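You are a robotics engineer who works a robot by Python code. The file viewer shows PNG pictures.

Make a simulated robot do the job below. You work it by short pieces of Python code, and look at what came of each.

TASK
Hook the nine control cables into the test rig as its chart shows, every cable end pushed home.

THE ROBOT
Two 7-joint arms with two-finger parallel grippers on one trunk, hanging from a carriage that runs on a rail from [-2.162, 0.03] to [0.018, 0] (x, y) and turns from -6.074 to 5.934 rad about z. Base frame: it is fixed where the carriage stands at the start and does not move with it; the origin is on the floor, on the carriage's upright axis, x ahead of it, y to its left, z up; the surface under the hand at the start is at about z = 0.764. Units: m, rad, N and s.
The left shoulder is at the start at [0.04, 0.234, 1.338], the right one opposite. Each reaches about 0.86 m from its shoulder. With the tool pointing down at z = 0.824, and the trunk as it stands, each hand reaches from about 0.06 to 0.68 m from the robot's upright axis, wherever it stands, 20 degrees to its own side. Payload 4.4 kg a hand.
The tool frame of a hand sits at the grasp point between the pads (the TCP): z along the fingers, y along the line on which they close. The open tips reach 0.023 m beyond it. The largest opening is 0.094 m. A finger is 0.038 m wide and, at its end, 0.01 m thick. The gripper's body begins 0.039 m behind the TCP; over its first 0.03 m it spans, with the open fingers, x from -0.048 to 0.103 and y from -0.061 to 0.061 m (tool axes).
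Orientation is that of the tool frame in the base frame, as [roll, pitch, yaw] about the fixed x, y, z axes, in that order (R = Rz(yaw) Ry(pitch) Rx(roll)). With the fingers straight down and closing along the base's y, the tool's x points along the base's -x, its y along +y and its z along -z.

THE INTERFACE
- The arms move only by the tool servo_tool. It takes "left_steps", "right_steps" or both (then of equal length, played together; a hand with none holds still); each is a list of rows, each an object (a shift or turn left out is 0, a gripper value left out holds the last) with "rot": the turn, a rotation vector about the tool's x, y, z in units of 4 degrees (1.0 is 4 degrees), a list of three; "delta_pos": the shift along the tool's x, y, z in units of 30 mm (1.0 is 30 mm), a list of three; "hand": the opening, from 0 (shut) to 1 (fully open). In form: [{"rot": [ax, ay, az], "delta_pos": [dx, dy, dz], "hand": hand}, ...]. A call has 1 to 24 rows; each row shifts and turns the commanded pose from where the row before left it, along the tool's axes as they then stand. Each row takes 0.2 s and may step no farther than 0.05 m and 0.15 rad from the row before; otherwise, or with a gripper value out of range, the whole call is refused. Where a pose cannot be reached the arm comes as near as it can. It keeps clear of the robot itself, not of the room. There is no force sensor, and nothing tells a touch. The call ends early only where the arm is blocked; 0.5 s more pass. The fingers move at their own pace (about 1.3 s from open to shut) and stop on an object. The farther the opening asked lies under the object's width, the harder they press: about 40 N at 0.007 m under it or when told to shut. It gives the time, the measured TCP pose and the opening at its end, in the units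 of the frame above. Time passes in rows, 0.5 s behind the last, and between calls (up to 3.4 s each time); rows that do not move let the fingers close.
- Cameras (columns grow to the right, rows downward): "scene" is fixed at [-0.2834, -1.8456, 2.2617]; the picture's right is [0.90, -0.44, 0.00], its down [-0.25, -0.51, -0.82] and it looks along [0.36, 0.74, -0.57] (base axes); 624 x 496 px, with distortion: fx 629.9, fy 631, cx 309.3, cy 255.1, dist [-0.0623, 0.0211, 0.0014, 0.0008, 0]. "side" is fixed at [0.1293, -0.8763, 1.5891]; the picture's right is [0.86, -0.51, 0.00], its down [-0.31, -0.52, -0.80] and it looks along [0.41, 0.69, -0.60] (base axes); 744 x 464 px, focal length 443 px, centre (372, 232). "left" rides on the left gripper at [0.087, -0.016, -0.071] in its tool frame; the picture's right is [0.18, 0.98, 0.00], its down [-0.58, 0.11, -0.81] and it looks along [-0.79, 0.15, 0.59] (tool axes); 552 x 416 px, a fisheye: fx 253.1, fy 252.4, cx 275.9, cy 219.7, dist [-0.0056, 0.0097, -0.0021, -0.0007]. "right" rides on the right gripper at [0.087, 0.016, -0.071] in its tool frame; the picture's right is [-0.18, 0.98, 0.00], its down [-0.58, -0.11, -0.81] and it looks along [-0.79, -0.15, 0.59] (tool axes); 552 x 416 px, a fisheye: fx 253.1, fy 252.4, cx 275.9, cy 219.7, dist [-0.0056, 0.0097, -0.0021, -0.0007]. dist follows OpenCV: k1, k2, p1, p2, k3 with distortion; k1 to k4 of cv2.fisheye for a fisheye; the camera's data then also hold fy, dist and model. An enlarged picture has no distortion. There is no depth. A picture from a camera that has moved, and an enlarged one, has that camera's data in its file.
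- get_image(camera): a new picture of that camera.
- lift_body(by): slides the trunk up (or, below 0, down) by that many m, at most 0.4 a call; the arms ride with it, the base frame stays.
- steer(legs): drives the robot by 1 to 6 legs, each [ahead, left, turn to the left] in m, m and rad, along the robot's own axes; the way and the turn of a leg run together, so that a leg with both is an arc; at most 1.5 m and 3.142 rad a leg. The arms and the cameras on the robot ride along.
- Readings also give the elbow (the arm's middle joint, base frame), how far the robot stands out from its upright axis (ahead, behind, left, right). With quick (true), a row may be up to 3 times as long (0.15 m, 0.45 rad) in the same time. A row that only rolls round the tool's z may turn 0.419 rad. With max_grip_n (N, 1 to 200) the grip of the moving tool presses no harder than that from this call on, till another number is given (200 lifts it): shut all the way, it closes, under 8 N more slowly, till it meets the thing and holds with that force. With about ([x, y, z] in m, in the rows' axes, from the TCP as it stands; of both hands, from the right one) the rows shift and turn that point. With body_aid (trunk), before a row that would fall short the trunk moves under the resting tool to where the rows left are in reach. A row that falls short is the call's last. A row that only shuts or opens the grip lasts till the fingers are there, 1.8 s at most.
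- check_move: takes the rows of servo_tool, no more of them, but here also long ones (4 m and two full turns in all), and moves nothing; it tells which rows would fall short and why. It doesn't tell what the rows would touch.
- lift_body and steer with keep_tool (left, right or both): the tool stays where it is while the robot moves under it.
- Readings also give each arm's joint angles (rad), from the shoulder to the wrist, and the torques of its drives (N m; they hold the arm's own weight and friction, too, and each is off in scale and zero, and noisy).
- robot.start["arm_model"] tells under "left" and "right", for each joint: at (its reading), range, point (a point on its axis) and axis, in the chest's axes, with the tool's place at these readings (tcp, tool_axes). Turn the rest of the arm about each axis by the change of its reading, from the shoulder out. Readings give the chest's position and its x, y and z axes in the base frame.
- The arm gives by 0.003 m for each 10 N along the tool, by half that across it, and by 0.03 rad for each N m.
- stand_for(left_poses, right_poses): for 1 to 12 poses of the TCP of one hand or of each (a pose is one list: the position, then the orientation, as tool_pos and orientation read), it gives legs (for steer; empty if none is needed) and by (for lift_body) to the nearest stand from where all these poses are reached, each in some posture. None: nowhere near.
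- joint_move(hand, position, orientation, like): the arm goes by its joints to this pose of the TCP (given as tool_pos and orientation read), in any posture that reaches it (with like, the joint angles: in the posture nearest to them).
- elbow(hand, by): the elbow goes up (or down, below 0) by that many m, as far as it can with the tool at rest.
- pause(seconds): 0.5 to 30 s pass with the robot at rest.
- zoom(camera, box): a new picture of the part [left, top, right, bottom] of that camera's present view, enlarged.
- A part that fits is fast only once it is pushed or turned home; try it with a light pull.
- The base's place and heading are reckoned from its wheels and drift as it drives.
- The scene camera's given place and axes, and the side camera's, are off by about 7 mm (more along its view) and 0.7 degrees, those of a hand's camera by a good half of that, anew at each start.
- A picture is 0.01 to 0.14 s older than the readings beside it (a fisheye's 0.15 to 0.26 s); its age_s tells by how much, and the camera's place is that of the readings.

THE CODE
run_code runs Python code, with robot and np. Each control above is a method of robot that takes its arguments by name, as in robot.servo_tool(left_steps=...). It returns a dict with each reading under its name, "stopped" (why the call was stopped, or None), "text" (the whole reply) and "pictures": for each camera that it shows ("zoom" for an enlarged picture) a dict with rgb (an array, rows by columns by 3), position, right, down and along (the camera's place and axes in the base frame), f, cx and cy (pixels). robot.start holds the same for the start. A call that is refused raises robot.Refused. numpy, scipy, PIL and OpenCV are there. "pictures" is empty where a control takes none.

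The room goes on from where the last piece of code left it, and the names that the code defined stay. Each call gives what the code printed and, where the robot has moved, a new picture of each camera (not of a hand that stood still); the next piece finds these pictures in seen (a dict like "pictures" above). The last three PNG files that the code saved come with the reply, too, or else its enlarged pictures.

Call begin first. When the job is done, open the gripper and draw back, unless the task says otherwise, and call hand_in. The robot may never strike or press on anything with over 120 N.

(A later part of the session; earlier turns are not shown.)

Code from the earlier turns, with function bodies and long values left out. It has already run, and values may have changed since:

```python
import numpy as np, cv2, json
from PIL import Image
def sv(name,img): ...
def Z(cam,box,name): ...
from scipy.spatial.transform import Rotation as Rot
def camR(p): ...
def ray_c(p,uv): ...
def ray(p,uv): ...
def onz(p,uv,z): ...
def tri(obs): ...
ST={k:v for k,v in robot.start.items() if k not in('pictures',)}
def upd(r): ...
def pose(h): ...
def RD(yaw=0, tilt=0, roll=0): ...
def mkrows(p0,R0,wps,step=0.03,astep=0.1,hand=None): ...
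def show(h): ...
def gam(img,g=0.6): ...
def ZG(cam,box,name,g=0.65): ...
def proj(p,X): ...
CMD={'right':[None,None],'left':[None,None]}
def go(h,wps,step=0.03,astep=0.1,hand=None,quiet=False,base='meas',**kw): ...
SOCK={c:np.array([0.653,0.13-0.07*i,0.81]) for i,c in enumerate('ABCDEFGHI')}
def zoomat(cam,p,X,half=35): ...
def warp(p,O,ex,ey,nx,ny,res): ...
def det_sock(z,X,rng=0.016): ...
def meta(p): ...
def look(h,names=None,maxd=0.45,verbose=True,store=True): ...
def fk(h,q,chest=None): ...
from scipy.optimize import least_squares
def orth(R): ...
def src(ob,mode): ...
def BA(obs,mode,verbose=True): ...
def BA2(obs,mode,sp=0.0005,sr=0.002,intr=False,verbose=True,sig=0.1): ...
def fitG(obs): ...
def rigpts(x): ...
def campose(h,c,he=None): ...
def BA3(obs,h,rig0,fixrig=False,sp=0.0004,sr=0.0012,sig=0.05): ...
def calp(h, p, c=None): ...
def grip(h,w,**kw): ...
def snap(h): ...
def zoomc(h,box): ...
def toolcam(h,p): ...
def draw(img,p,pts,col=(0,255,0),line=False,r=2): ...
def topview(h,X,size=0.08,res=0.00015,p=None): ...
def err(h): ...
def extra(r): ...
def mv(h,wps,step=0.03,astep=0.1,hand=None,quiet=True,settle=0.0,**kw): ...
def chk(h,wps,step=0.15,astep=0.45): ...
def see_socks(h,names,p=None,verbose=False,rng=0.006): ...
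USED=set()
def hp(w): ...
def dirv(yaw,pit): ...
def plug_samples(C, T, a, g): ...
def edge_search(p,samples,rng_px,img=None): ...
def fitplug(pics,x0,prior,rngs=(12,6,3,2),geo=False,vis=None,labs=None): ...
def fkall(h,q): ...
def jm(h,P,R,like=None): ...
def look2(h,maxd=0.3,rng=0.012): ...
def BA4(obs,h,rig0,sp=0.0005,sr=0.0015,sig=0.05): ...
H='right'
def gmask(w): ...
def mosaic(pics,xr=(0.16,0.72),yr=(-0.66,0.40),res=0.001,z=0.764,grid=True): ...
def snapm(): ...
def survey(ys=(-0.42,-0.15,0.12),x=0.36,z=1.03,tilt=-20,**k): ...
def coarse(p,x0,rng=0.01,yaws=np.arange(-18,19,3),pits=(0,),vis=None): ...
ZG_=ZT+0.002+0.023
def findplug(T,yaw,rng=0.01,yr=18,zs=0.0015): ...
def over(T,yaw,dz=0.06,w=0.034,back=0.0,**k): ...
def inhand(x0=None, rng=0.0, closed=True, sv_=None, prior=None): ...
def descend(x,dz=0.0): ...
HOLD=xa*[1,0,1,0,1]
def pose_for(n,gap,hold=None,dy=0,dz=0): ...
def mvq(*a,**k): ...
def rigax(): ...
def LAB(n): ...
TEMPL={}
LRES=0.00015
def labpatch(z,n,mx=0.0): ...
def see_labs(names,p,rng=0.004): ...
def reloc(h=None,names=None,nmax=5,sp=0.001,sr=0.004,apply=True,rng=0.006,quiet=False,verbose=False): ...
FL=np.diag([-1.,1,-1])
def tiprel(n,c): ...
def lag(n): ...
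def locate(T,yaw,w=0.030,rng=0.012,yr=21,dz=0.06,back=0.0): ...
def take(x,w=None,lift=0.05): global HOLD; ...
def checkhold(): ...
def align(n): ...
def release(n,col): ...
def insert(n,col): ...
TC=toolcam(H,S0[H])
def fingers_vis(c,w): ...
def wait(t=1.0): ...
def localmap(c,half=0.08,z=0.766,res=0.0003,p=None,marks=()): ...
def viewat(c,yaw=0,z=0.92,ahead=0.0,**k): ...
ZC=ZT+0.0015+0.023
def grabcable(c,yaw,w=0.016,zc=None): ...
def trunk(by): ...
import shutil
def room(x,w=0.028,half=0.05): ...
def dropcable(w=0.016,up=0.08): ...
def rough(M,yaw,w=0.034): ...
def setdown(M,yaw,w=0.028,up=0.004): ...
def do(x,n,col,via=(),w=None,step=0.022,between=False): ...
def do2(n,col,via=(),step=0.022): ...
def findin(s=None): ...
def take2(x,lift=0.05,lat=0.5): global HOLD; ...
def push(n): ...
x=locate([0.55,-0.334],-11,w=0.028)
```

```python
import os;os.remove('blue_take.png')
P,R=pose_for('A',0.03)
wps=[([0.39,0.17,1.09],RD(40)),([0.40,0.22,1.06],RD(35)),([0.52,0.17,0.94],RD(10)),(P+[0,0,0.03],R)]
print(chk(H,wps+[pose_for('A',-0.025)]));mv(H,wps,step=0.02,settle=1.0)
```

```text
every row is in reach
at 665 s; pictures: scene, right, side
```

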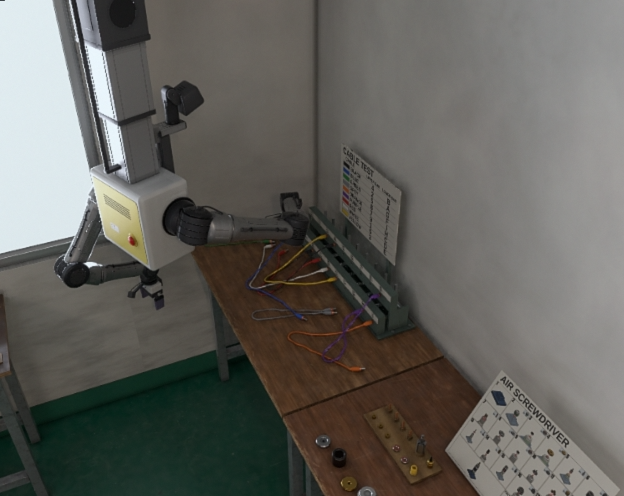

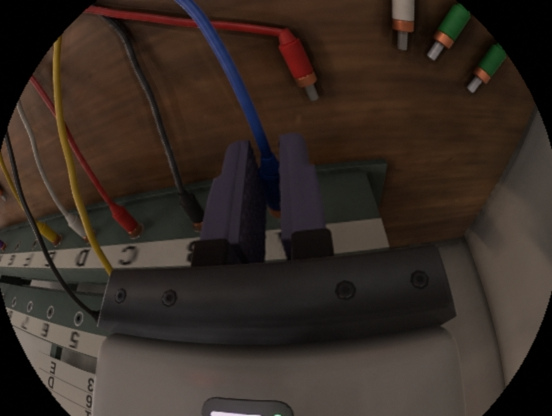

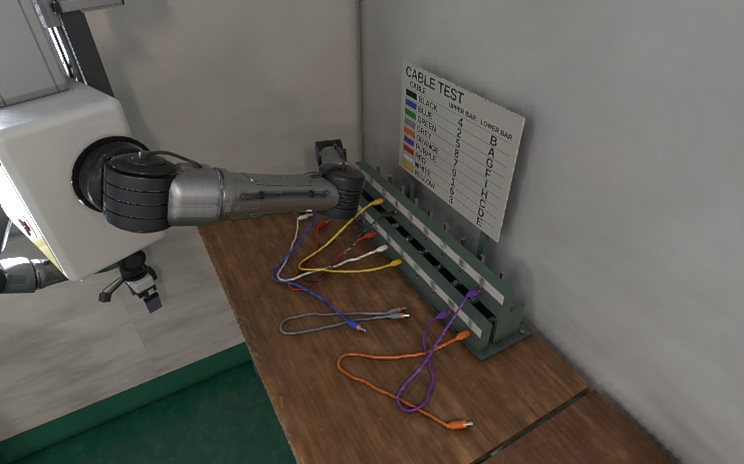

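```python
def vismask(p,O,nx,ny,res,sub=4,plug=True):
    a,l,u=rigax();gx,gy=np.meshgrid((np.arange(0,nx,sub)-(nx-1)/2)*res,(np.arange(0,ny,sub)-(ny-1)/2)*res)
    X=(np.array(O)-gx[...,None]*l-gy[...,None]*u).reshape(-1,3);c=CMD[H];w=ST[H+'_grip_width']
    ok=fingers_vis(c,w)(p,X)
    if plug and w<0.014:
        Xt=(X-c[0])@c[1]@FL;Ct=TC['position']@FL
        for f in np.linspace(0,0.6,121):
            q=Xt+f*(Ct-Xt);s=HOLD[0]-q[:,0];r=np.hypot(q[:,1],q[:,2]-HOLD[2])
            ok&=~((s>-0.0004)&(s<0.07)&(r<np.where(s>0.0128,0.007,0.0035)))
    m=cv2.resize(ok.reshape(gx.shape).astype(np.uint8),None,fx=sub,fy=sub,interpolation=cv2.INTER_NEAREST)[:ny,:nx]
    return cv2.erode(m,np.ones((9,9),np.uint8))
def subpix(m):
    j,i=np.unravel_index(np.argmax(m),m.shape);mx=m[j,i]
    if i in(0,m.shape[1]-1) or j in(0,m.shape[0]-1): return None
    di=0.5*(m[j,i-1]-m[j,i+1])/(m[j,i-1]-2*mx+m[j,i+1]);dj=0.5*(m[j-1,i]-m[j+1,i])/(m[j-1,i]-2*mx+m[j+1,i])
    return i+di-(m.shape[1]-1)/2,j+dj-(m.shape[0]-1)/2,mx
def see_labs(names,p,rng=0.004):
    a,l,u=rigax();D={};rng=min(rng,0.004)
    for n in names:
        X=LAB(n);uu,v=proj(p,X)[0];dist=np.linalg.norm(X-p['position'])
        if not(25<uu<527 and 12<v<270): continue
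        t=TEMPL[n].astype(np.float32).mean(2)/100
        nx,ny=int(round((0.021+2*rng)/LRES))|1,int(round((0.0195+2*rng)/LRES))|1
        M=vismask(p,X,nx,ny,LRES).astype(np.float32);k=int(rng/LRES)
        if M[k:-k,k:-k].mean()<0.4: continue
        z=calp(H,zoomat(H,p,X,half=int(max(25,0.02/dist*253))));w=labpatch(z,n,rng).astype(np.float32).mean(2)/100
        cc=lambda A,B:cv2.matchTemplate(A.astype(np.float32),B.astype(np.float32),cv2.TM_CCORR);o=np.ones_like(t)
        N=cc(M,o)+1e-6;sI=cc(M*w,o);sT=cc(M,t)
        m=(cc(M*w,t)-sI*sT/N)/np.sqrt(np.maximum((cc(M*w*w,o)-sI**2/N)*(cc(M,t*t)-sT**2/N),1e-6))
        r=subpix(m)
        if r is None or r[2]<0.95: continue
        Xd=X-l*r[0]*LRES-u*r[1]*LRES;D['L'+n]=(X,ray_c(z,proj(z,Xd)[0])[0],0.00012)
    return D
def see_ring(n,p,rng=0.003):
    global RINGIM
    a,l,u=rigax();X=SOCK[n];res=0.0001;N=int(2*(0.0095+rng)/res)|1
    if not(12<proj(p,X)[0,1]<275): return {}
    M=vismask(p,X,N,N,res).astype(np.float32);k=int(rng/res)
    if M[k:-k,k:-k].mean()<0.15: return {}
    z=calp(H,zoomat(H,p,X,half=30));w=warp(z,X,-l,-u,N,N,res);f=cv2.GaussianBlur((w.astype(np.float32)/255)**0.6,(0,0),1.2)
    gx=cv2.Sobel(f,cv2.CV_32F,1,0)/8;gy=cv2.Sobel(f,cv2.CV_32F,0,1)/8
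    acc=np.zeros((2*k+1,2*k+1),np.float32);cnt=acc.copy();c=(N-1)/2
    for an in np.linspace(0,2*np.pi,72,endpoint=False):
        e=np.minimum(np.sqrt(((gx*np.cos(an)+gy*np.sin(an))**2).sum(2)),0.03)*M
        for r,wt in((35,1),(41,0.5),(70.5,1),(88,1)):
            cen=(c+r*np.cos(an),c+r*np.sin(an));acc+=wt*cv2.getRectSubPix(e,(2*k+1,2*k+1),cen);cnt+=wt*cv2.getRectSubPix(M,(2*k+1,2*k+1),cen)
    m=acc/(cnt+25);r=subpix(cv2.GaussianBlur(m,(0,0),1.0))
    RINGIM=gam(w).copy();RINGIM[M==0]//=2
    if r is None or r[2]<0.008: return {}
    for rr in(35,88): cv2.circle(RINGIM,(int((c+r[0])*16),int((c+r[1])*16)),rr*16,(0,255,0),1,cv2.LINE_AA,4)
    Xd=X-l*r[0]*res-u*r[1]*res
    return {'R'+n:(X,ray_c(z,proj(z,Xd)[0])[0],0.00012)}
def reloc(h=None,names=None,nmax=5,sp=0.001,sr=0.004,apply=True,rng=0.006,quiet=False,verbose=False,ring=None):
    h=H;p=snap(h)
    def near(f,ok,n): return sorted([k for k in SOCK if ok(k) and 25<proj(p,f(k))[0,0]<527 and 12<proj(p,f(k))[0,1]<268],key=lambda k:np.linalg.norm(f(k)-p['position']))[:n]
    vis=fingers_vis(CMD[h],ST[h+'_grip_width'])
    ns=names or near(lambda k:SOCK[k],lambda k:k not in USED and vis(p,SOCK[k][None])[0] and np.linalg.norm(SOCK[k]-p['position'])<0.33,nmax)
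    D={n:(SOCK[n],d,0.00005) for n,d in see_socks(h,ns,p,verbose,rng).items()}
    if len(D)<4: D.update(see_labs(near(LAB,lambda k:np.linalg.norm(LAB(k)-p['position'])<0.33,8),p,rng))
    if ring and ring not in D: D.update(see_ring(ring,p))
    if not D:
        if not quiet: print('no landmarks seen')
        return None
    P0,R0=CMD[h];Pm,Rm=pose(h)
    def res(e):
        P1=P0+e[:3];R1=Rot.from_rotvec(e[3:]).as_matrix()@R0;P,R=campose(h,[P1,R1])
        return np.r_[np.concatenate([np.cross(d,R.T@(X-P))/sg for X,d,sg in D.values()]),e[:3]/sp,e[3:]/sr,(P1-Pm)/0.0008,Rot.from_matrix(R1@Rm.T).as_rotvec()/0.003]
    s=least_squares(res,np.zeros(6),x_scale=0.001,loss='soft_l1',f_scale=2.0);e=s.x
    if not quiet: print('reloc',','.join(D),(e[:3]*1000).round(2),np.degrees(e[3:]).round(2),'chi',np.linalg.norm(s.fun[:3*len(D)].reshape(-1,3),axis=1).round(1))
    c=[P0+e[:3],Rot.from_rotvec(e[3:]).as_matrix()@R0]
    if apply: CMD[h]=c
    return c
def align(n):
    P,R=pose_for(n,0.012);mv(H,[(P+[0,0,0.012],R)],step=0.012,settle=0.6);reloc(ring=n)
    for it in range(3):
        mv(H,[pose_for(n,0.003)],step=0.005,settle=0.6);c=reloc(nmax=4,ring=n)
        if c is None: return False
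        d=tiprel(n,c);print('tip',d.round(2))
        if np.hypot(d[1],d[2])<0.45: break
    if np.hypot(d[1],d[2])>=0.45: mv(H,[pose_for(n,0.003)],step=0.005,settle=0.5)
    return True
print(align('A'));reloc(apply=False)
sv('a.png',np.hstack([cv2.resize(RINGIM,(552,552)),checkhold()]))
```

```text
reloc LB,LC [-0.22 -0.07 -0.27] [ 0.16  0.   -0.13] chi [0.1 0.1]
reloc LB,LC,LE [0.47 0.53 0.19] [ 0.12 -0.02 -0.21] chi [0.3 0.1 0.2]
tip [-2.53  0.43  0.2 ]
reloc LB,LC,LE [ 0.37 -0.58 -0.1 ] [ 0.07 -0.    0.2 ] chi [0.3 0.1 0.2]
tip [-2.62 -0.41 -0.09]
True
reloc LB,LC [ 0.01 -0.04 -0.04] [ 0.   -0.   -0.02] chi [0.2 0.1]
Traceback (most recent call last):
  File "code83", line 84, in <module>
    sv('a.png',np.hstack([cv2.resize(RINGIM,(552,552)),checkhold()]))
                                     ^^^^^^
NameError: name 'RINGIM' is not defined
at 670 s; pictures: scene, right, side, 1772_zoom.png, 1773_zoom.png, 1774_zoom.png
```

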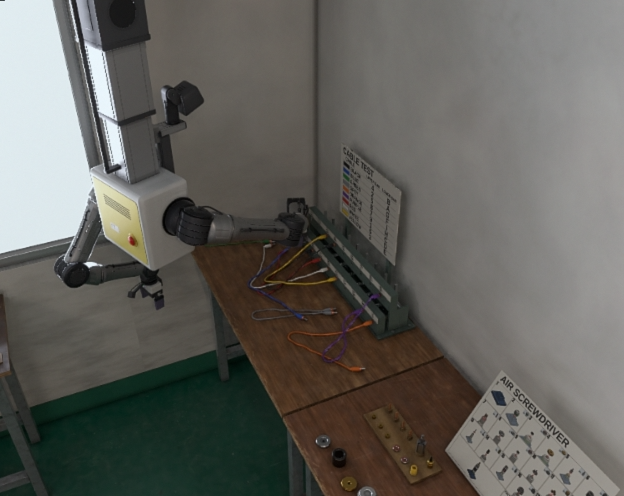

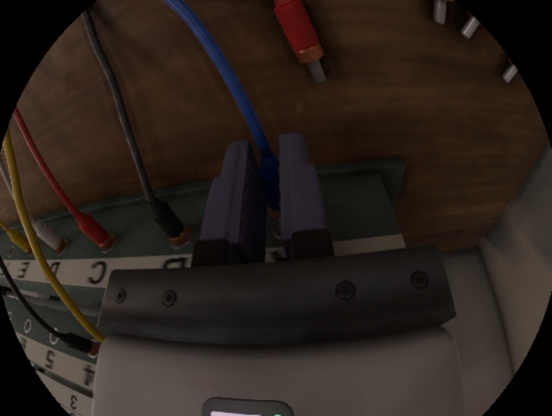

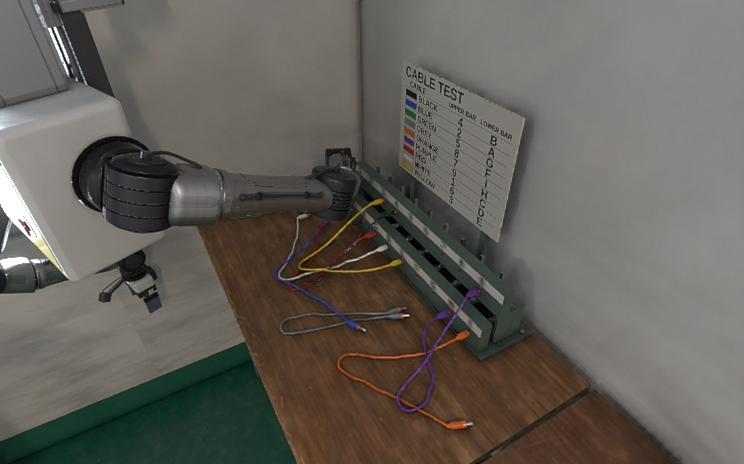

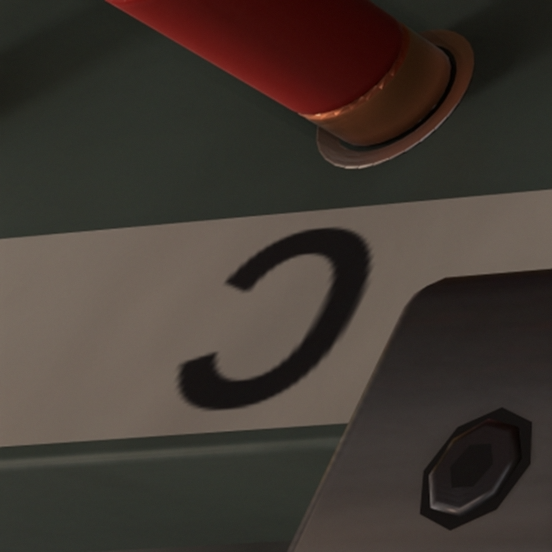

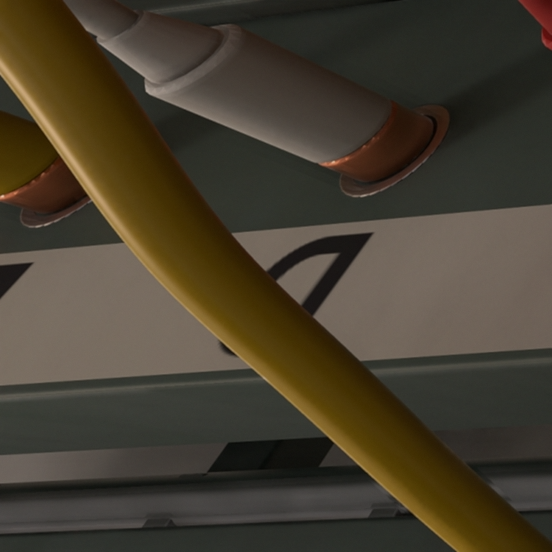

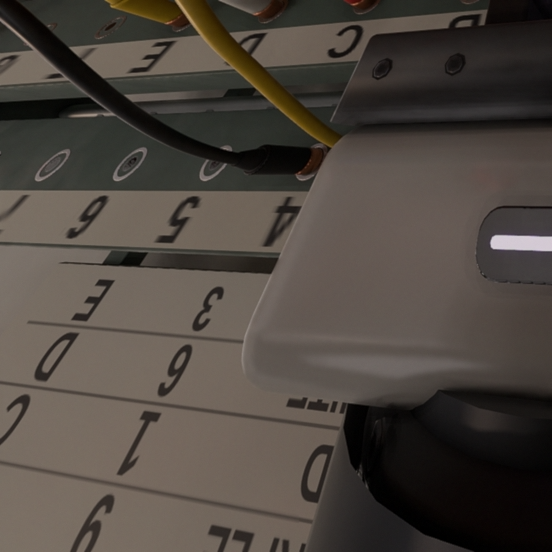

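```python
import inspect
def see_ring(n,p,rng=0.002):
    global RINGIM
    a,l,u=rigax();X=SOCK[n];res=0.0001;N=int(2*(0.0095+rng)/res)|1
    if not(12<proj(p,X)[0,1]<275): return {}
    M=vismask(p,X,N,N,res).astype(np.float32);k=int(rng/res)
    z=calp(H,zoomat(H,p,X,half=30));w=warp(z,X,-l,-u,N,N,res);RINGIM=gam(w).copy();RINGIM[M==0]//=2
    if M[k:-k,k:-k].mean()<0.07: return {}
    f=cv2.GaussianBlur((w.astype(np.float32)/255)**0.6,(0,0),1.2)
    gx=cv2.Sobel(f,cv2.CV_32F,1,0)/8;gy=cv2.Sobel(f,cv2.CV_32F,0,1)/8
    acc=np.zeros((2*k+1,2*k+1),np.float32);cnt=acc.copy();c=(N-1)/2
    for an in np.linspace(0,2*np.pi,72,endpoint=False):
        e=(np.minimum(np.sqrt(((gx*np.cos(an)+gy*np.sin(an))**2).sum(2)),0.03)*M).astype(np.float32)
        for r,wt in((35,1),(41,0.5),(70.5,1),(88,1)):
            cen=(float(c+r*np.cos(an)),float(c+r*np.sin(an)));acc+=wt*cv2.getRectSubPix(e,(2*k+1,2*k+1),cen);cnt+=wt*cv2.getRectSubPix(M,(2*k+1,2*k+1),cen)
    m=acc/(cnt+25);r=subpix(cv2.GaussianBlur(m,(0,0),1.0))
    if r is None or r[2]<0.006: return {}
    for rr in(35,88): cv2.circle(RINGIM,(int((c+r[0])*16),int((c+r[1])*16)),rr*16,(0,255,0),1,cv2.LINE_AA,4)
    Xd=X-l*r[0]*res-u*r[1]*res;print('ring offset mm (left,up)',round(-r[0]*0.1,2),round(-r[1]*0.1,2),round(float(r[2]),4))
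    return {'R'+n:(X,ray_c(z,proj(z,Xd)[0])[0],0.0002)}
see_ring('A',snap(H))
sv('a.png',np.hstack([cv2.resize(RINGIM,(552,552)),checkhold()]))
```

```text
ring offset mm (left,up) -0.16 0.24 0.0119
inhand mm [ 39.75  -0.11 -18.57] [0.08 0.2 ] 19 / 19 0.09 w 0.0115 sd [0.3  0.07 0.14]
at 670 s; pictures: a.png
```

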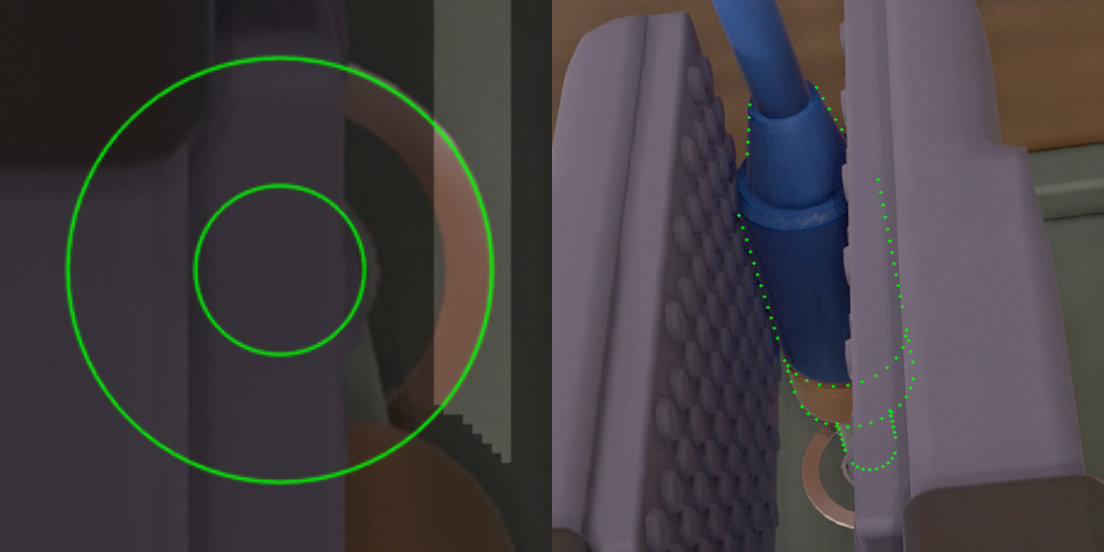

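```python
_fv=fingers_vis
def fingers_vis(c,w): return _fv(c,max(w,0.0135) if w>0.009 else w)
ok=push('A');print(ok)
if ok:
    sv('a.png',release('A','blue'))
    mv(H,[([0.54,0.12,1.0],RD())],hand=1.0);pics=survey(x=0.38,tilt=-18)
```

```text
at 5: [3.5  0.13 0.04] [-0.4, 0.11]
at 20.0 [13.58 -0.1  -0.14] [-1.73, 1.51]
pull: [13.48 -0.19 -0.1 ] [0.52, -0.45]
True
inhand mm [ 40.24  -0.28 -17.89] [0.15 1.66] 78 / 78 0.07 w 0.0283 sd [0.11 0.02 0.07]
right at [ 0.38 -0.42  1.03] err [0.4 3.4 4. ] [-0.3  -0.3   0.13] w 0.0939
at 690 s; pictures: scene, right, side, a.png, m.png
```

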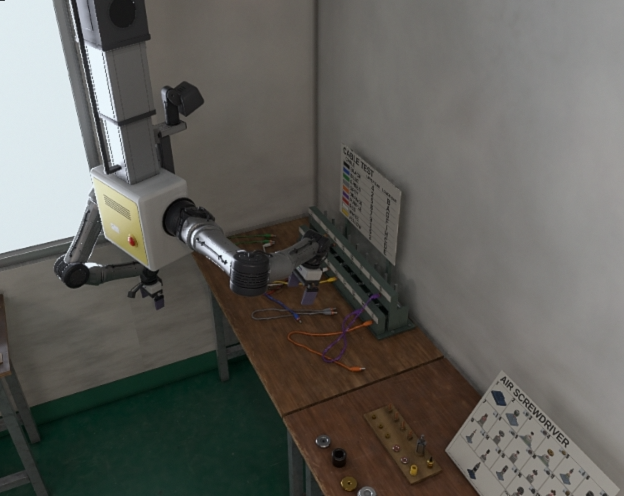

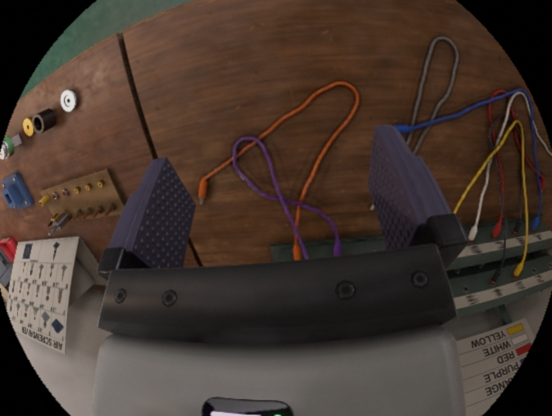

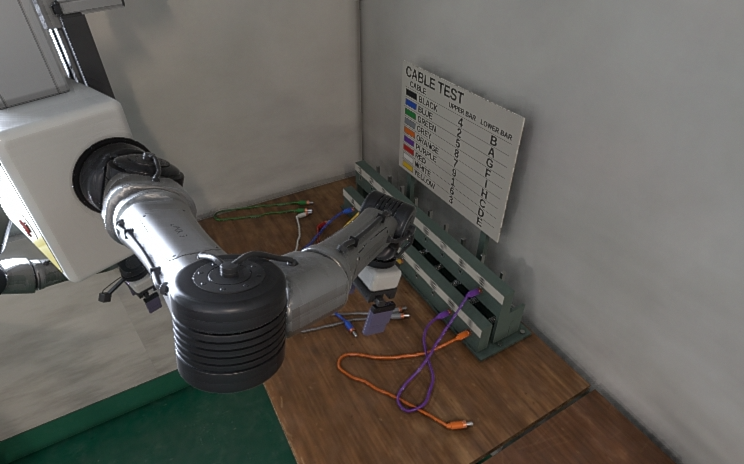

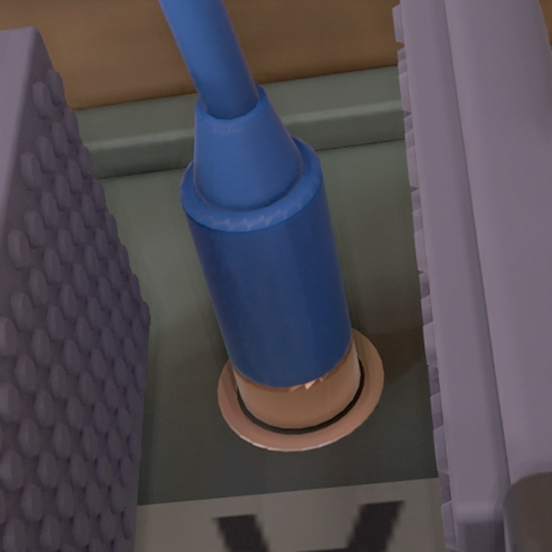

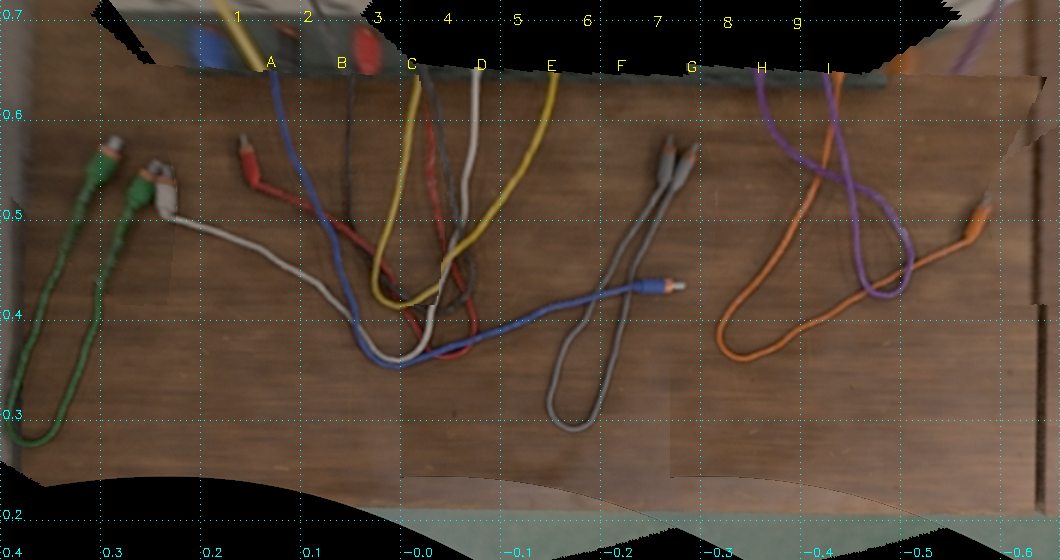

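```python
mv(H,[([0.48,-0.1,1.0],RD()),([0.50,0.15,0.95],RD(10))],step=0.04,hand=0.03/0.094,settle=0.6);reloc(sp=0.002)
x=locate([0.578,0.158],14,w=0.03)
sv('b.png',localmap([0.54,0.15],0.06,res=0.00025,z=0.766,marks=[(x[:2]-dirv(x[3],0)[:2]*0.031,np.degrees(x[3])+15,0.03)]))
```

```text
reloc LA [-0.52  1.66  1.78] [-0.19  0.02 -0.03] chi [0.1]
reloc LC,LD [-0.02 -0.74 -0.93] [ 0.1   0.02 -0.07] chi [0.6 0.3]
plug [0.584  0.1581 0.7665] [14.4  0.4] score 0.0104 88 / 88 0.02
at 696 s; pictures: scene, right, side, a.png, b.png
```

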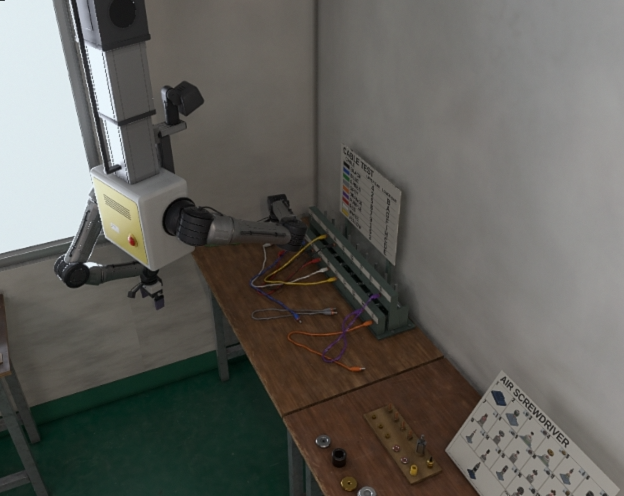

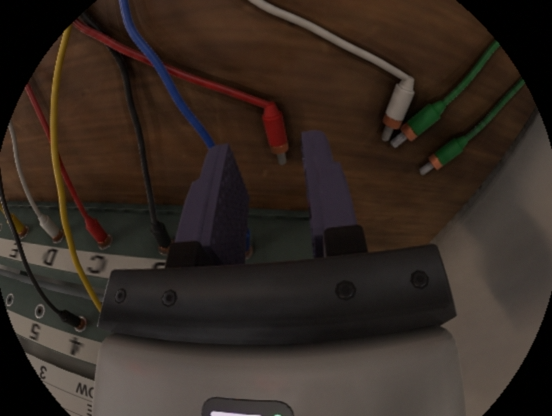

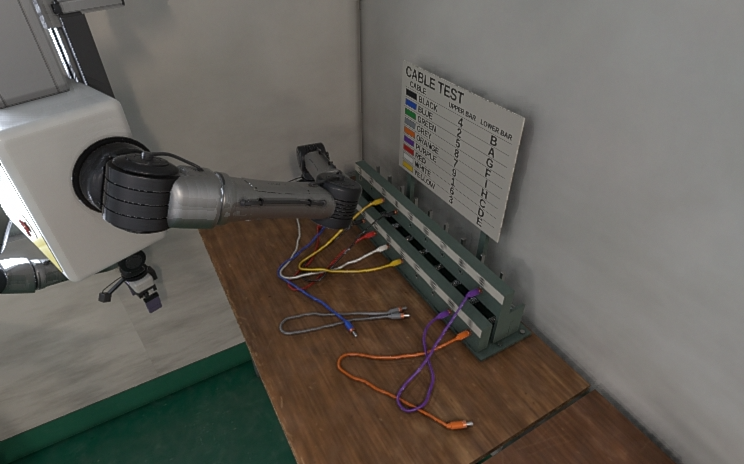

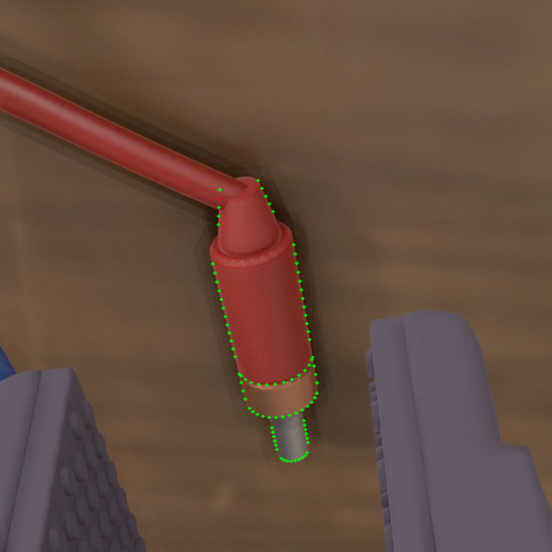

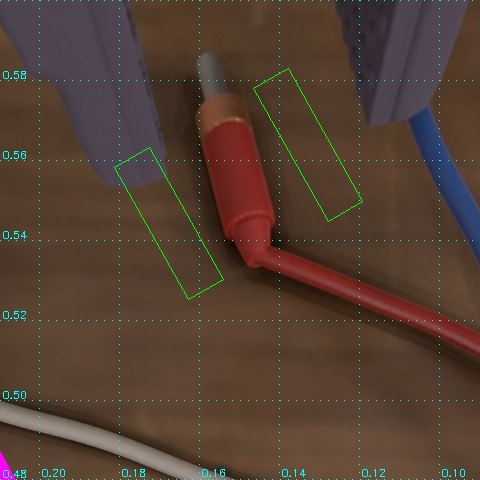

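```python
M=x[:2]-dirv(x[3],0)[:2]*0.034
if rough(M,29,0.03):
    setdown([0.553,0.158],48);x=findin(0.034)
    do(x,'1','red',via=[([0.57,0.175,0.90],RD(20)),([0.61,0.165,0.93],RD(5))],between=True)
```

```text
rough w 0.0116 (array([ 0.065 ,  1.0876, -1.    ]), array([-0.06,  0.03, -0.32]))
plug [0.5766 0.1843 0.7673] [58.4  0.8] score 0.0115 88 / 88 0.01
inhand mm [ 38.74  -4.44 -18.89] [-0.59  0.77] 89 / 89 0.03 w 0.0273 sd [0.1  0.02 0.07]
inhand mm [ 39.05  -0.16 -19.39] [-0.1  -0.38] 27 / 27 0.21 w 0.0117 sd [0.3  0.04 0.12]
ring offset mm (left,up) -1.51 1.54 0.0114
reloc 2,L2,LA,LB,L3,LC,L4,R1 [-0.09  1.36 -1.6 ] [-0.2  -0.07  0.23] chi [0.5 0.5 0.1 0.1 0.3 0.7 0.2 0.3]
ring offset mm (left,up) 0.18 -0.44 0.0141
reloc 2,L2,LA,LB,L3,LC,L4,R1 [ 0.38 -0.06  0.08] [-0.2  -0.08 -0.21] chi [0.5 0.6 0.3 0.3 0.6 0.4 0.1 0.2]
tip [-2.59 -0.26  0.14]
inhand mm [ 39.18  -0.13 -19.28] [0.06 0.07] 28 / 28 0.04 w 0.0117 sd [0.27 0.04 0.11]
at 5: [3.49 0.07 0.01] [-0.38, 0.42]
at 20.0 [13.26  0.15 -0.28] [-1.59, 2.51]
pull: [13.25  0.05 -0.22] [0.52, -1.17]
inhand mm [ 39.17  -0.08 -18.67] [0.22 1.86] 75 / 75 0.08 w 0.0282 sd [0.11 0.02 0.07]
HOME 1
at 737 s; pictures: scene, right, side, b.png, a.png
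```

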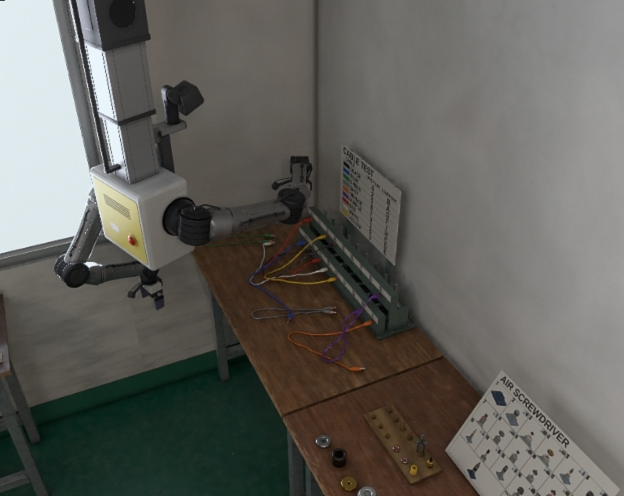

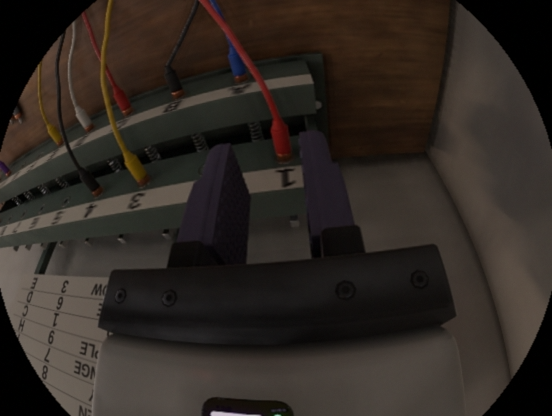

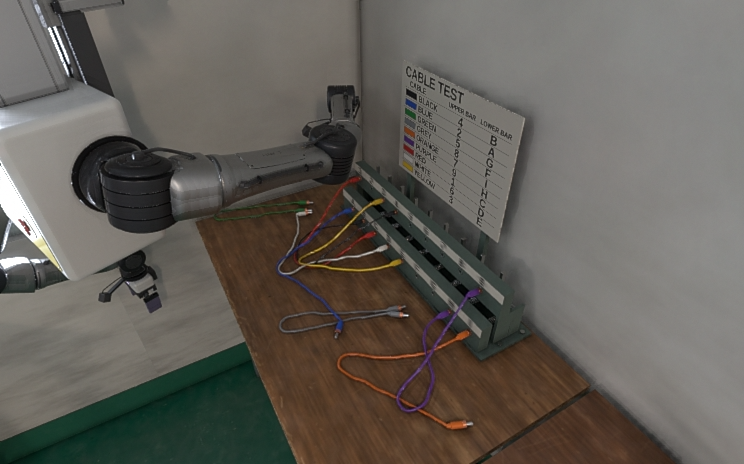

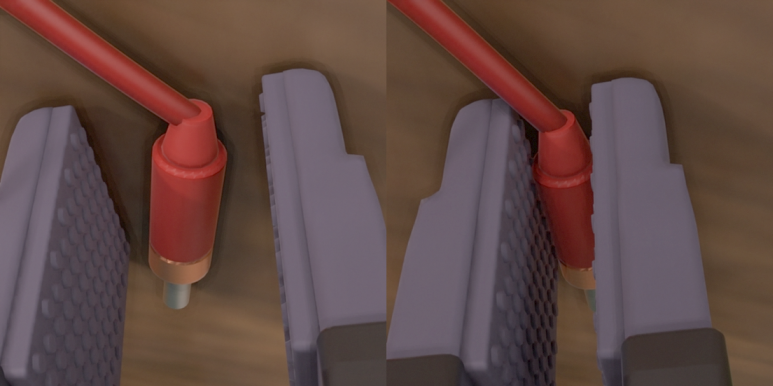

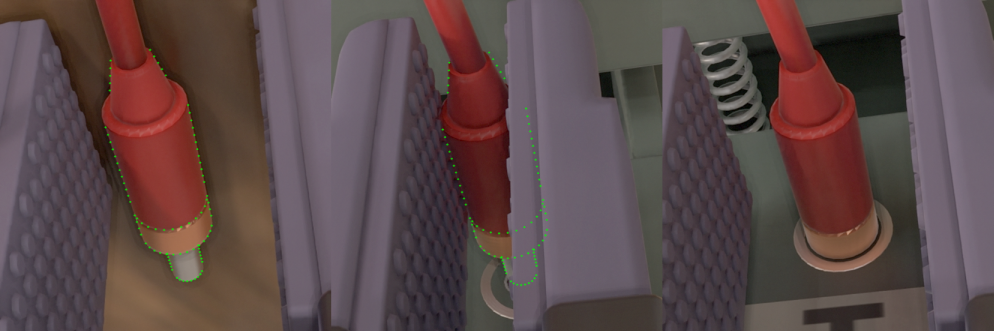

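```python
mv(H,[([0.55,0.14,1.02],RD()),([0.40,-0.2,1.0],RD(0,-15))],step=0.04,hand=1.0,settle=0.8)
sv('a.png',localmap([0.42,-0.2],0.13,res=0.0004,z=0.767))
```

```text
at 741 s; pictures: scene, right, side, a.png
```

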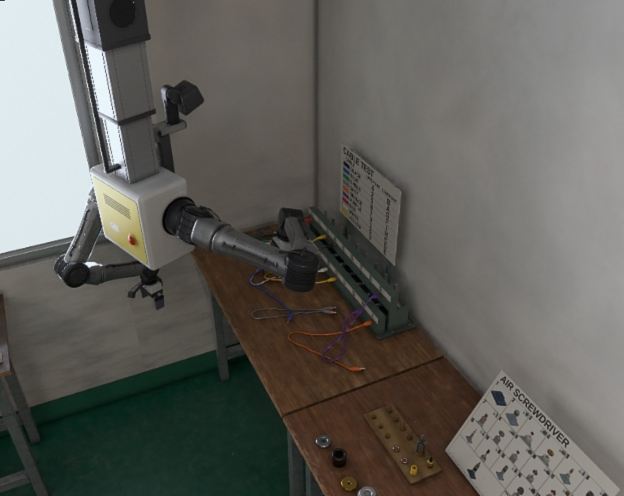

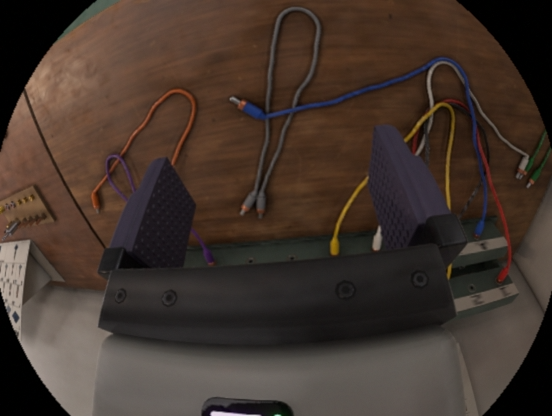

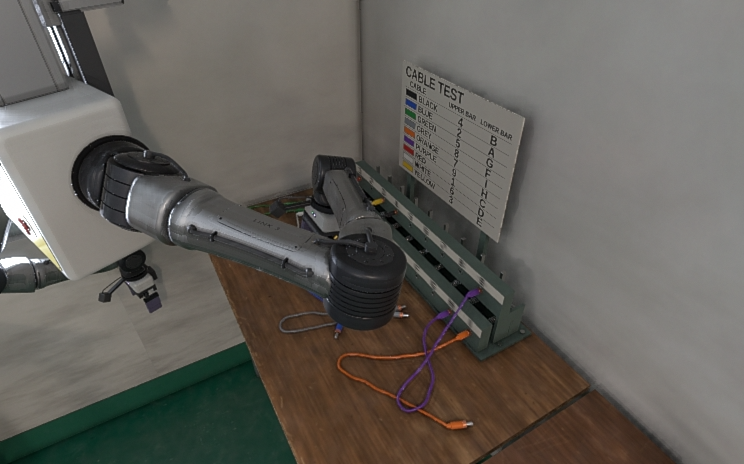

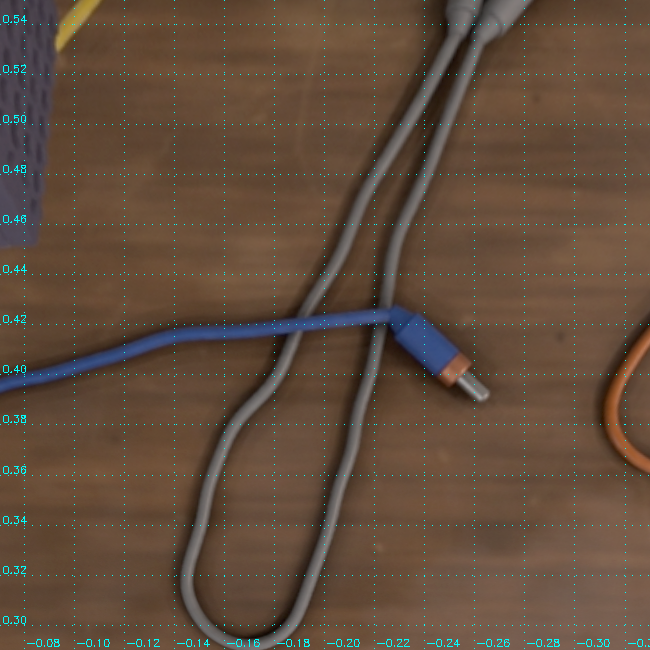

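```python
M=np.array([0.4012,-0.2525])
print(chk(H,[(np.r_[M,0.85],RD(48)),(np.r_[M,ZG_],RD(48)),([0.47,-0.16,0.81],RD(135))]))
mv(H,[(np.r_[M,0.85],RD(48))],hand=0.023/0.094,settle=0.8)
sv('a.png',localmap(M,0.04,res=0.0002,z=0.7675,marks=[(M,48,0.023)]))
```

```text
every row is in reach
at 744 s; pictures: scene, right, side, a.png
```

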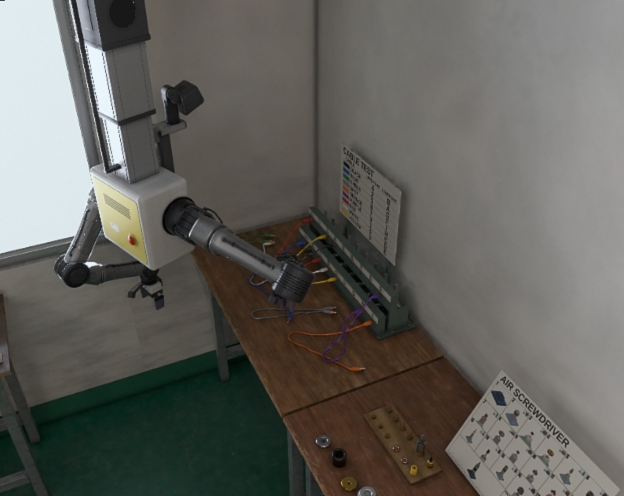

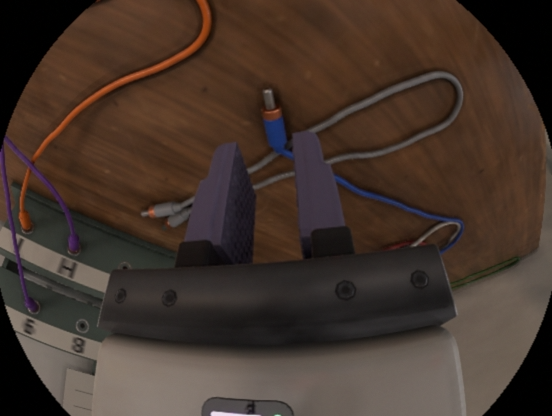

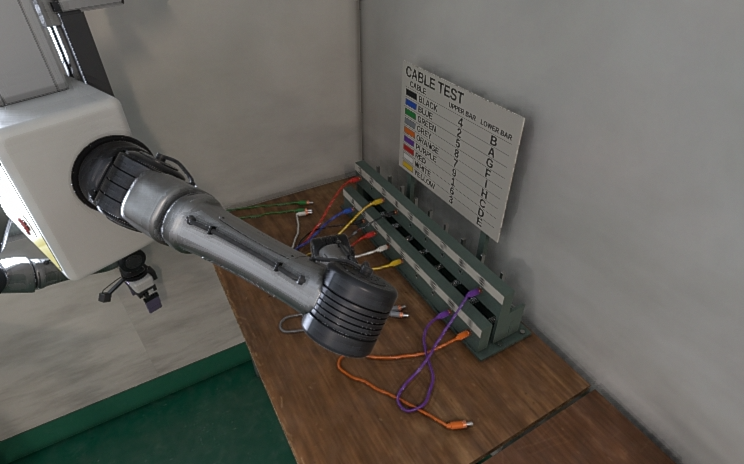

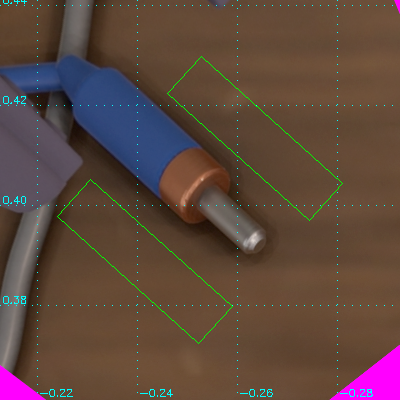

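```python
if rough(M,48,0.023):
    mv(H,[(np.r_[M,ZG_+0.025],RD(48)),([0.47,-0.235,ZG_+0.025],RD(100)),([0.525,-0.195,ZG_+0.02],RD(128))],step=0.012,astep=0.1)
    setdown([0.525,-0.195],128,w=0.024)
    P,R=CMD[H];mv(H,[(P+[0,0,0.06],R),([0.49,-0.18,0.92],RD(60))],step=0.02,astep=0.14)
    viewat([0.48,-0.17],-30,z=0.91,hand=0.06/0.094,astep=0.14);sv('a.png',localmap([0.52,-0.19],0.08,z=0.767,res=0.00035))
```

```text
rough w 0.0117 (array([ 1.3, -0.2,  0.2]), array([0.13, 0.23, 0.05]))
at 763 s; pictures: scene, right, side, b.png, a.png
```

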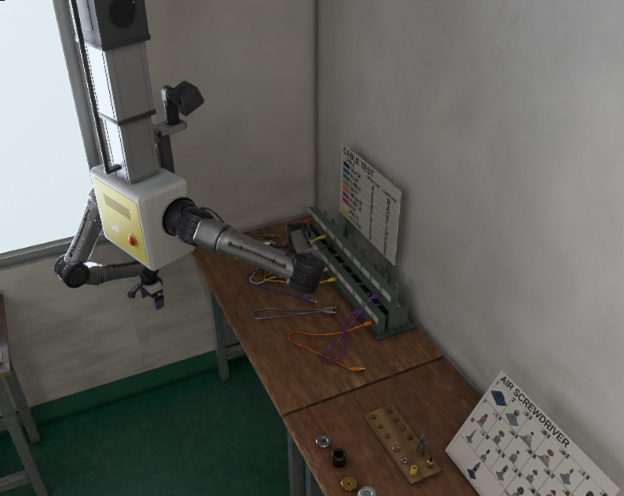

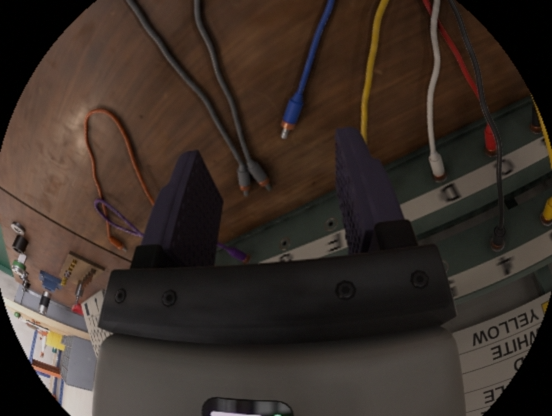

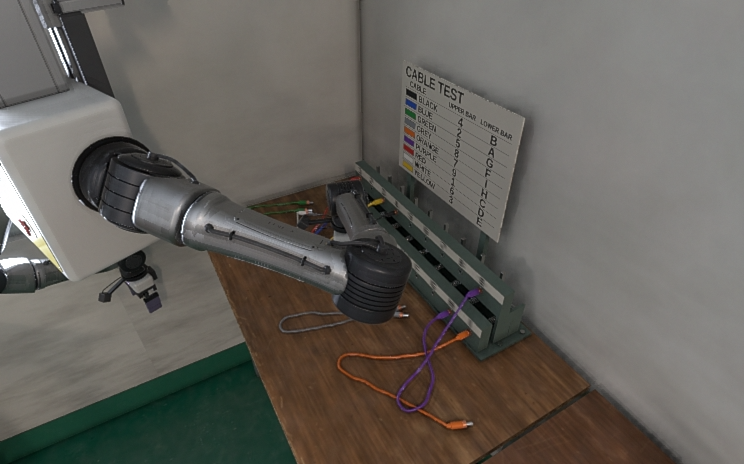

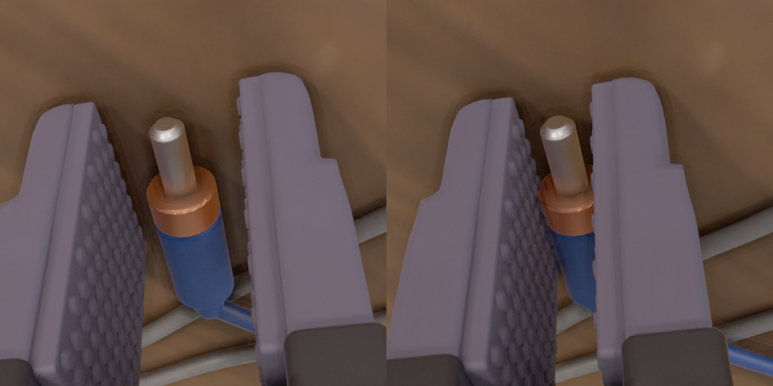

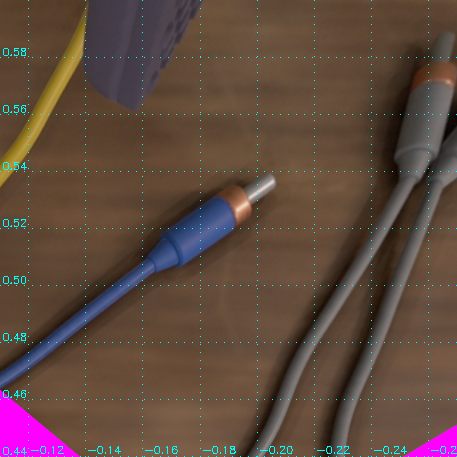

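```python
x=locate([0.537,-0.206],-53,w=0.028)
if take(x):
    P,R=pose_for('2',0.03)
    wps=[([0.49,-0.15,0.95],RD(-40)),([0.46,0.0,1.05],RD(-15)),([0.48,0.12,1.05],RD(0)),([0.57,0.10,0.98],RD(0)),(P+[0,0,0.03],R)]
    print(chk(H,wps+[pose_for('2',-0.025)]));mv(H,wps,step=0.02,settle=1.0)
```

```text
reloc F,LE [ 1.21 -0.22 -0.49] [0.14 0.13 0.  ] chi [0.2 0.5]
plug [ 0.5373 -0.2038  0.7668] [-54.7   0.1] score 0.0113 89 / 89 0.03
inhand mm [ 39.51  -0.45 -19.98] [-0.16  0.71] 89 / 89 0.2 w 0.028 sd [0.11 0.02 0.08]
inhand mm [ 39.95  -0.17 -20.27] [0.16 0.66] 29 / 29 0.06 w 0.0115 sd [0.27 0.04 0.11]
every row is in reach
at 780 s; pictures: scene, right, side, a.png
```

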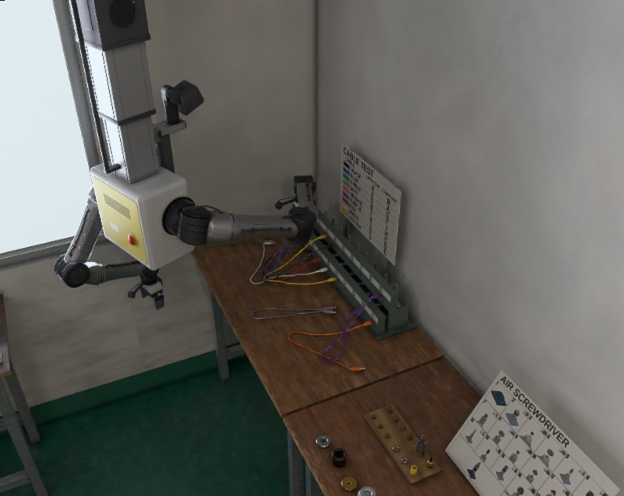

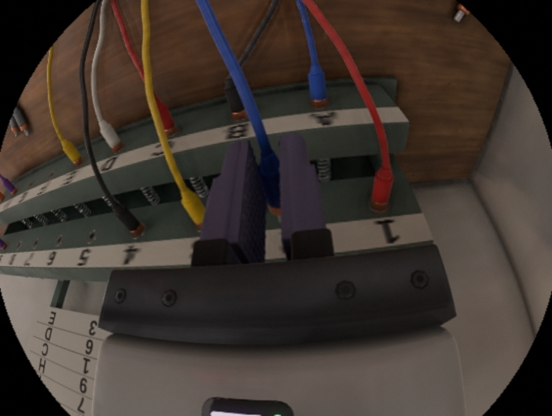

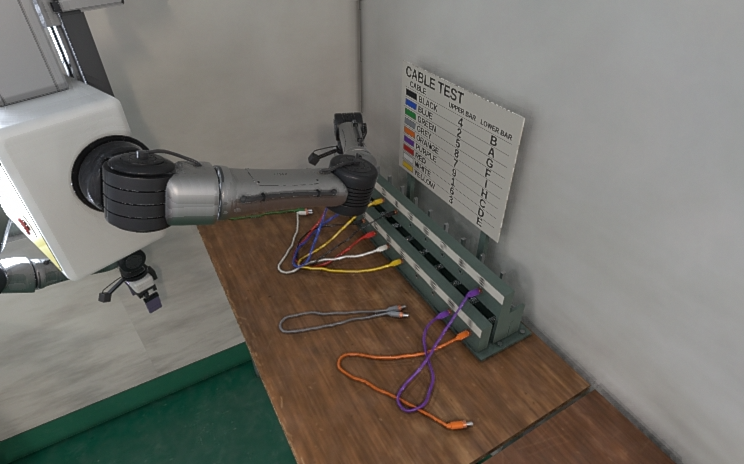

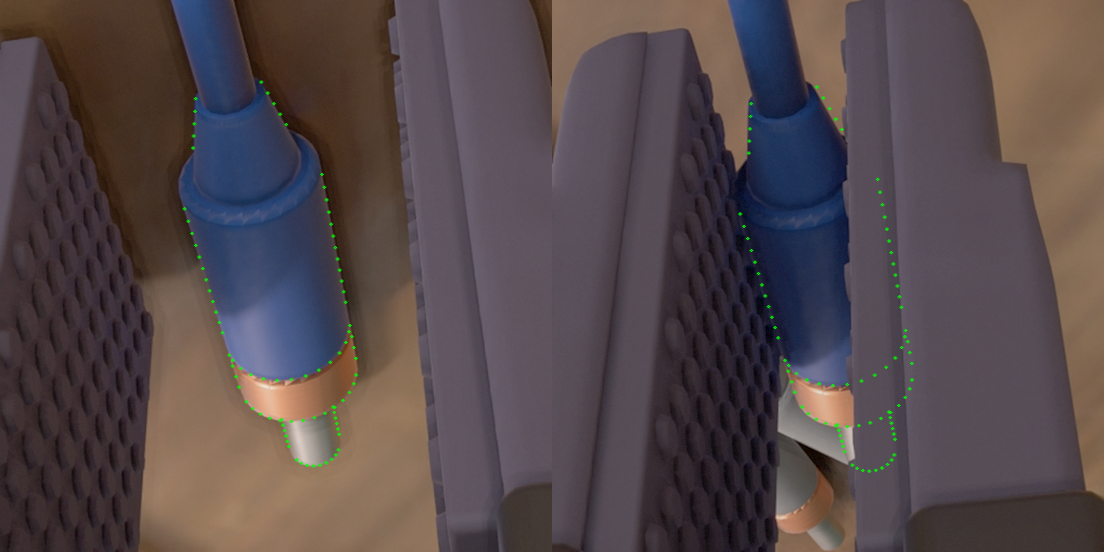

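```python
def small(name='a.png',f=0.6):
    a=np.array(Image.open(name));sv(name,cv2.resize(a,None,fx=f,fy=f,interpolation=cv2.INTER_AREA))
if insert('2','blue'):
    small();mv(H,[([0.55,0.09,1.03],RD())],hand=1.0);pics=survey(x=0.38,tilt=-18)
```

```text
ring offset mm (left,up) -0.7 0.8 0.0087
reloc 5,L1,L3,LA,LB,L4,LD,R2 [-1.27  0.87  0.6 ] [ 0.14  0.04 -0.06] chi [0.4 0.2 0.6 0.8 0.1 0.4 0.6 1.4]
ring offset mm (left,up) 0.46 0.27 0.0133
reloc 5,L1,L3,LA,LB,L4,LD,R2 [ 0.09 -0.5  -0.28] [ 0.15  0.05 -0.07] chi [0.4 0.2 0.2 0.4 0.3 0.6 0.6 0.2]
tip [-2.93 -0.5  -0.32]
ring offset mm (left,up) -0.49 -0.93 0.0145
reloc 5,L1,L3,LA,LB,L4,LD,R2 [0.47 0.37 0.65] [ 0.14  0.04 -0.08] chi [0.4 0.1 0.2 0.3 0.3 0.6 0.7 0.3]
tip [-2.54  0.37  0.62]
ring offset mm (left,up) -0.48 0.17 0.0151
reloc 5,L1,L3,LA,LB,L4,LD,R2 [-0.5   0.43  0.09] [-0.53 -0.12  0.42] chi [0.3 0.6 0.3 0.3 0.4 0.8 0.7 0.1]
tip [-3.46  0.53  0.17]
inhand mm [ 39.86  -0.27 -20.19] [-0.03  0.72] 27 / 27 0.03 w 0.0115 sd [0.27 0.04 0.11]
at 5: [ 3.82  0.01 -0.47] [-0.54, -0.04]
at 20.0 [13.68  0.09 -0.62] [-1.86, 1.56]
pull: [13.65  0.02 -0.52] [0.59, -1.33]
inhand mm [ 39.84   0.85 -18.31] [0.99 5.6 ] 77 / 77 0.31 w 0.0286 sd [0.12 0.03 0.09]
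HOME 2
at 804 s; pictures: scene, right, side, a.png, m.png
```

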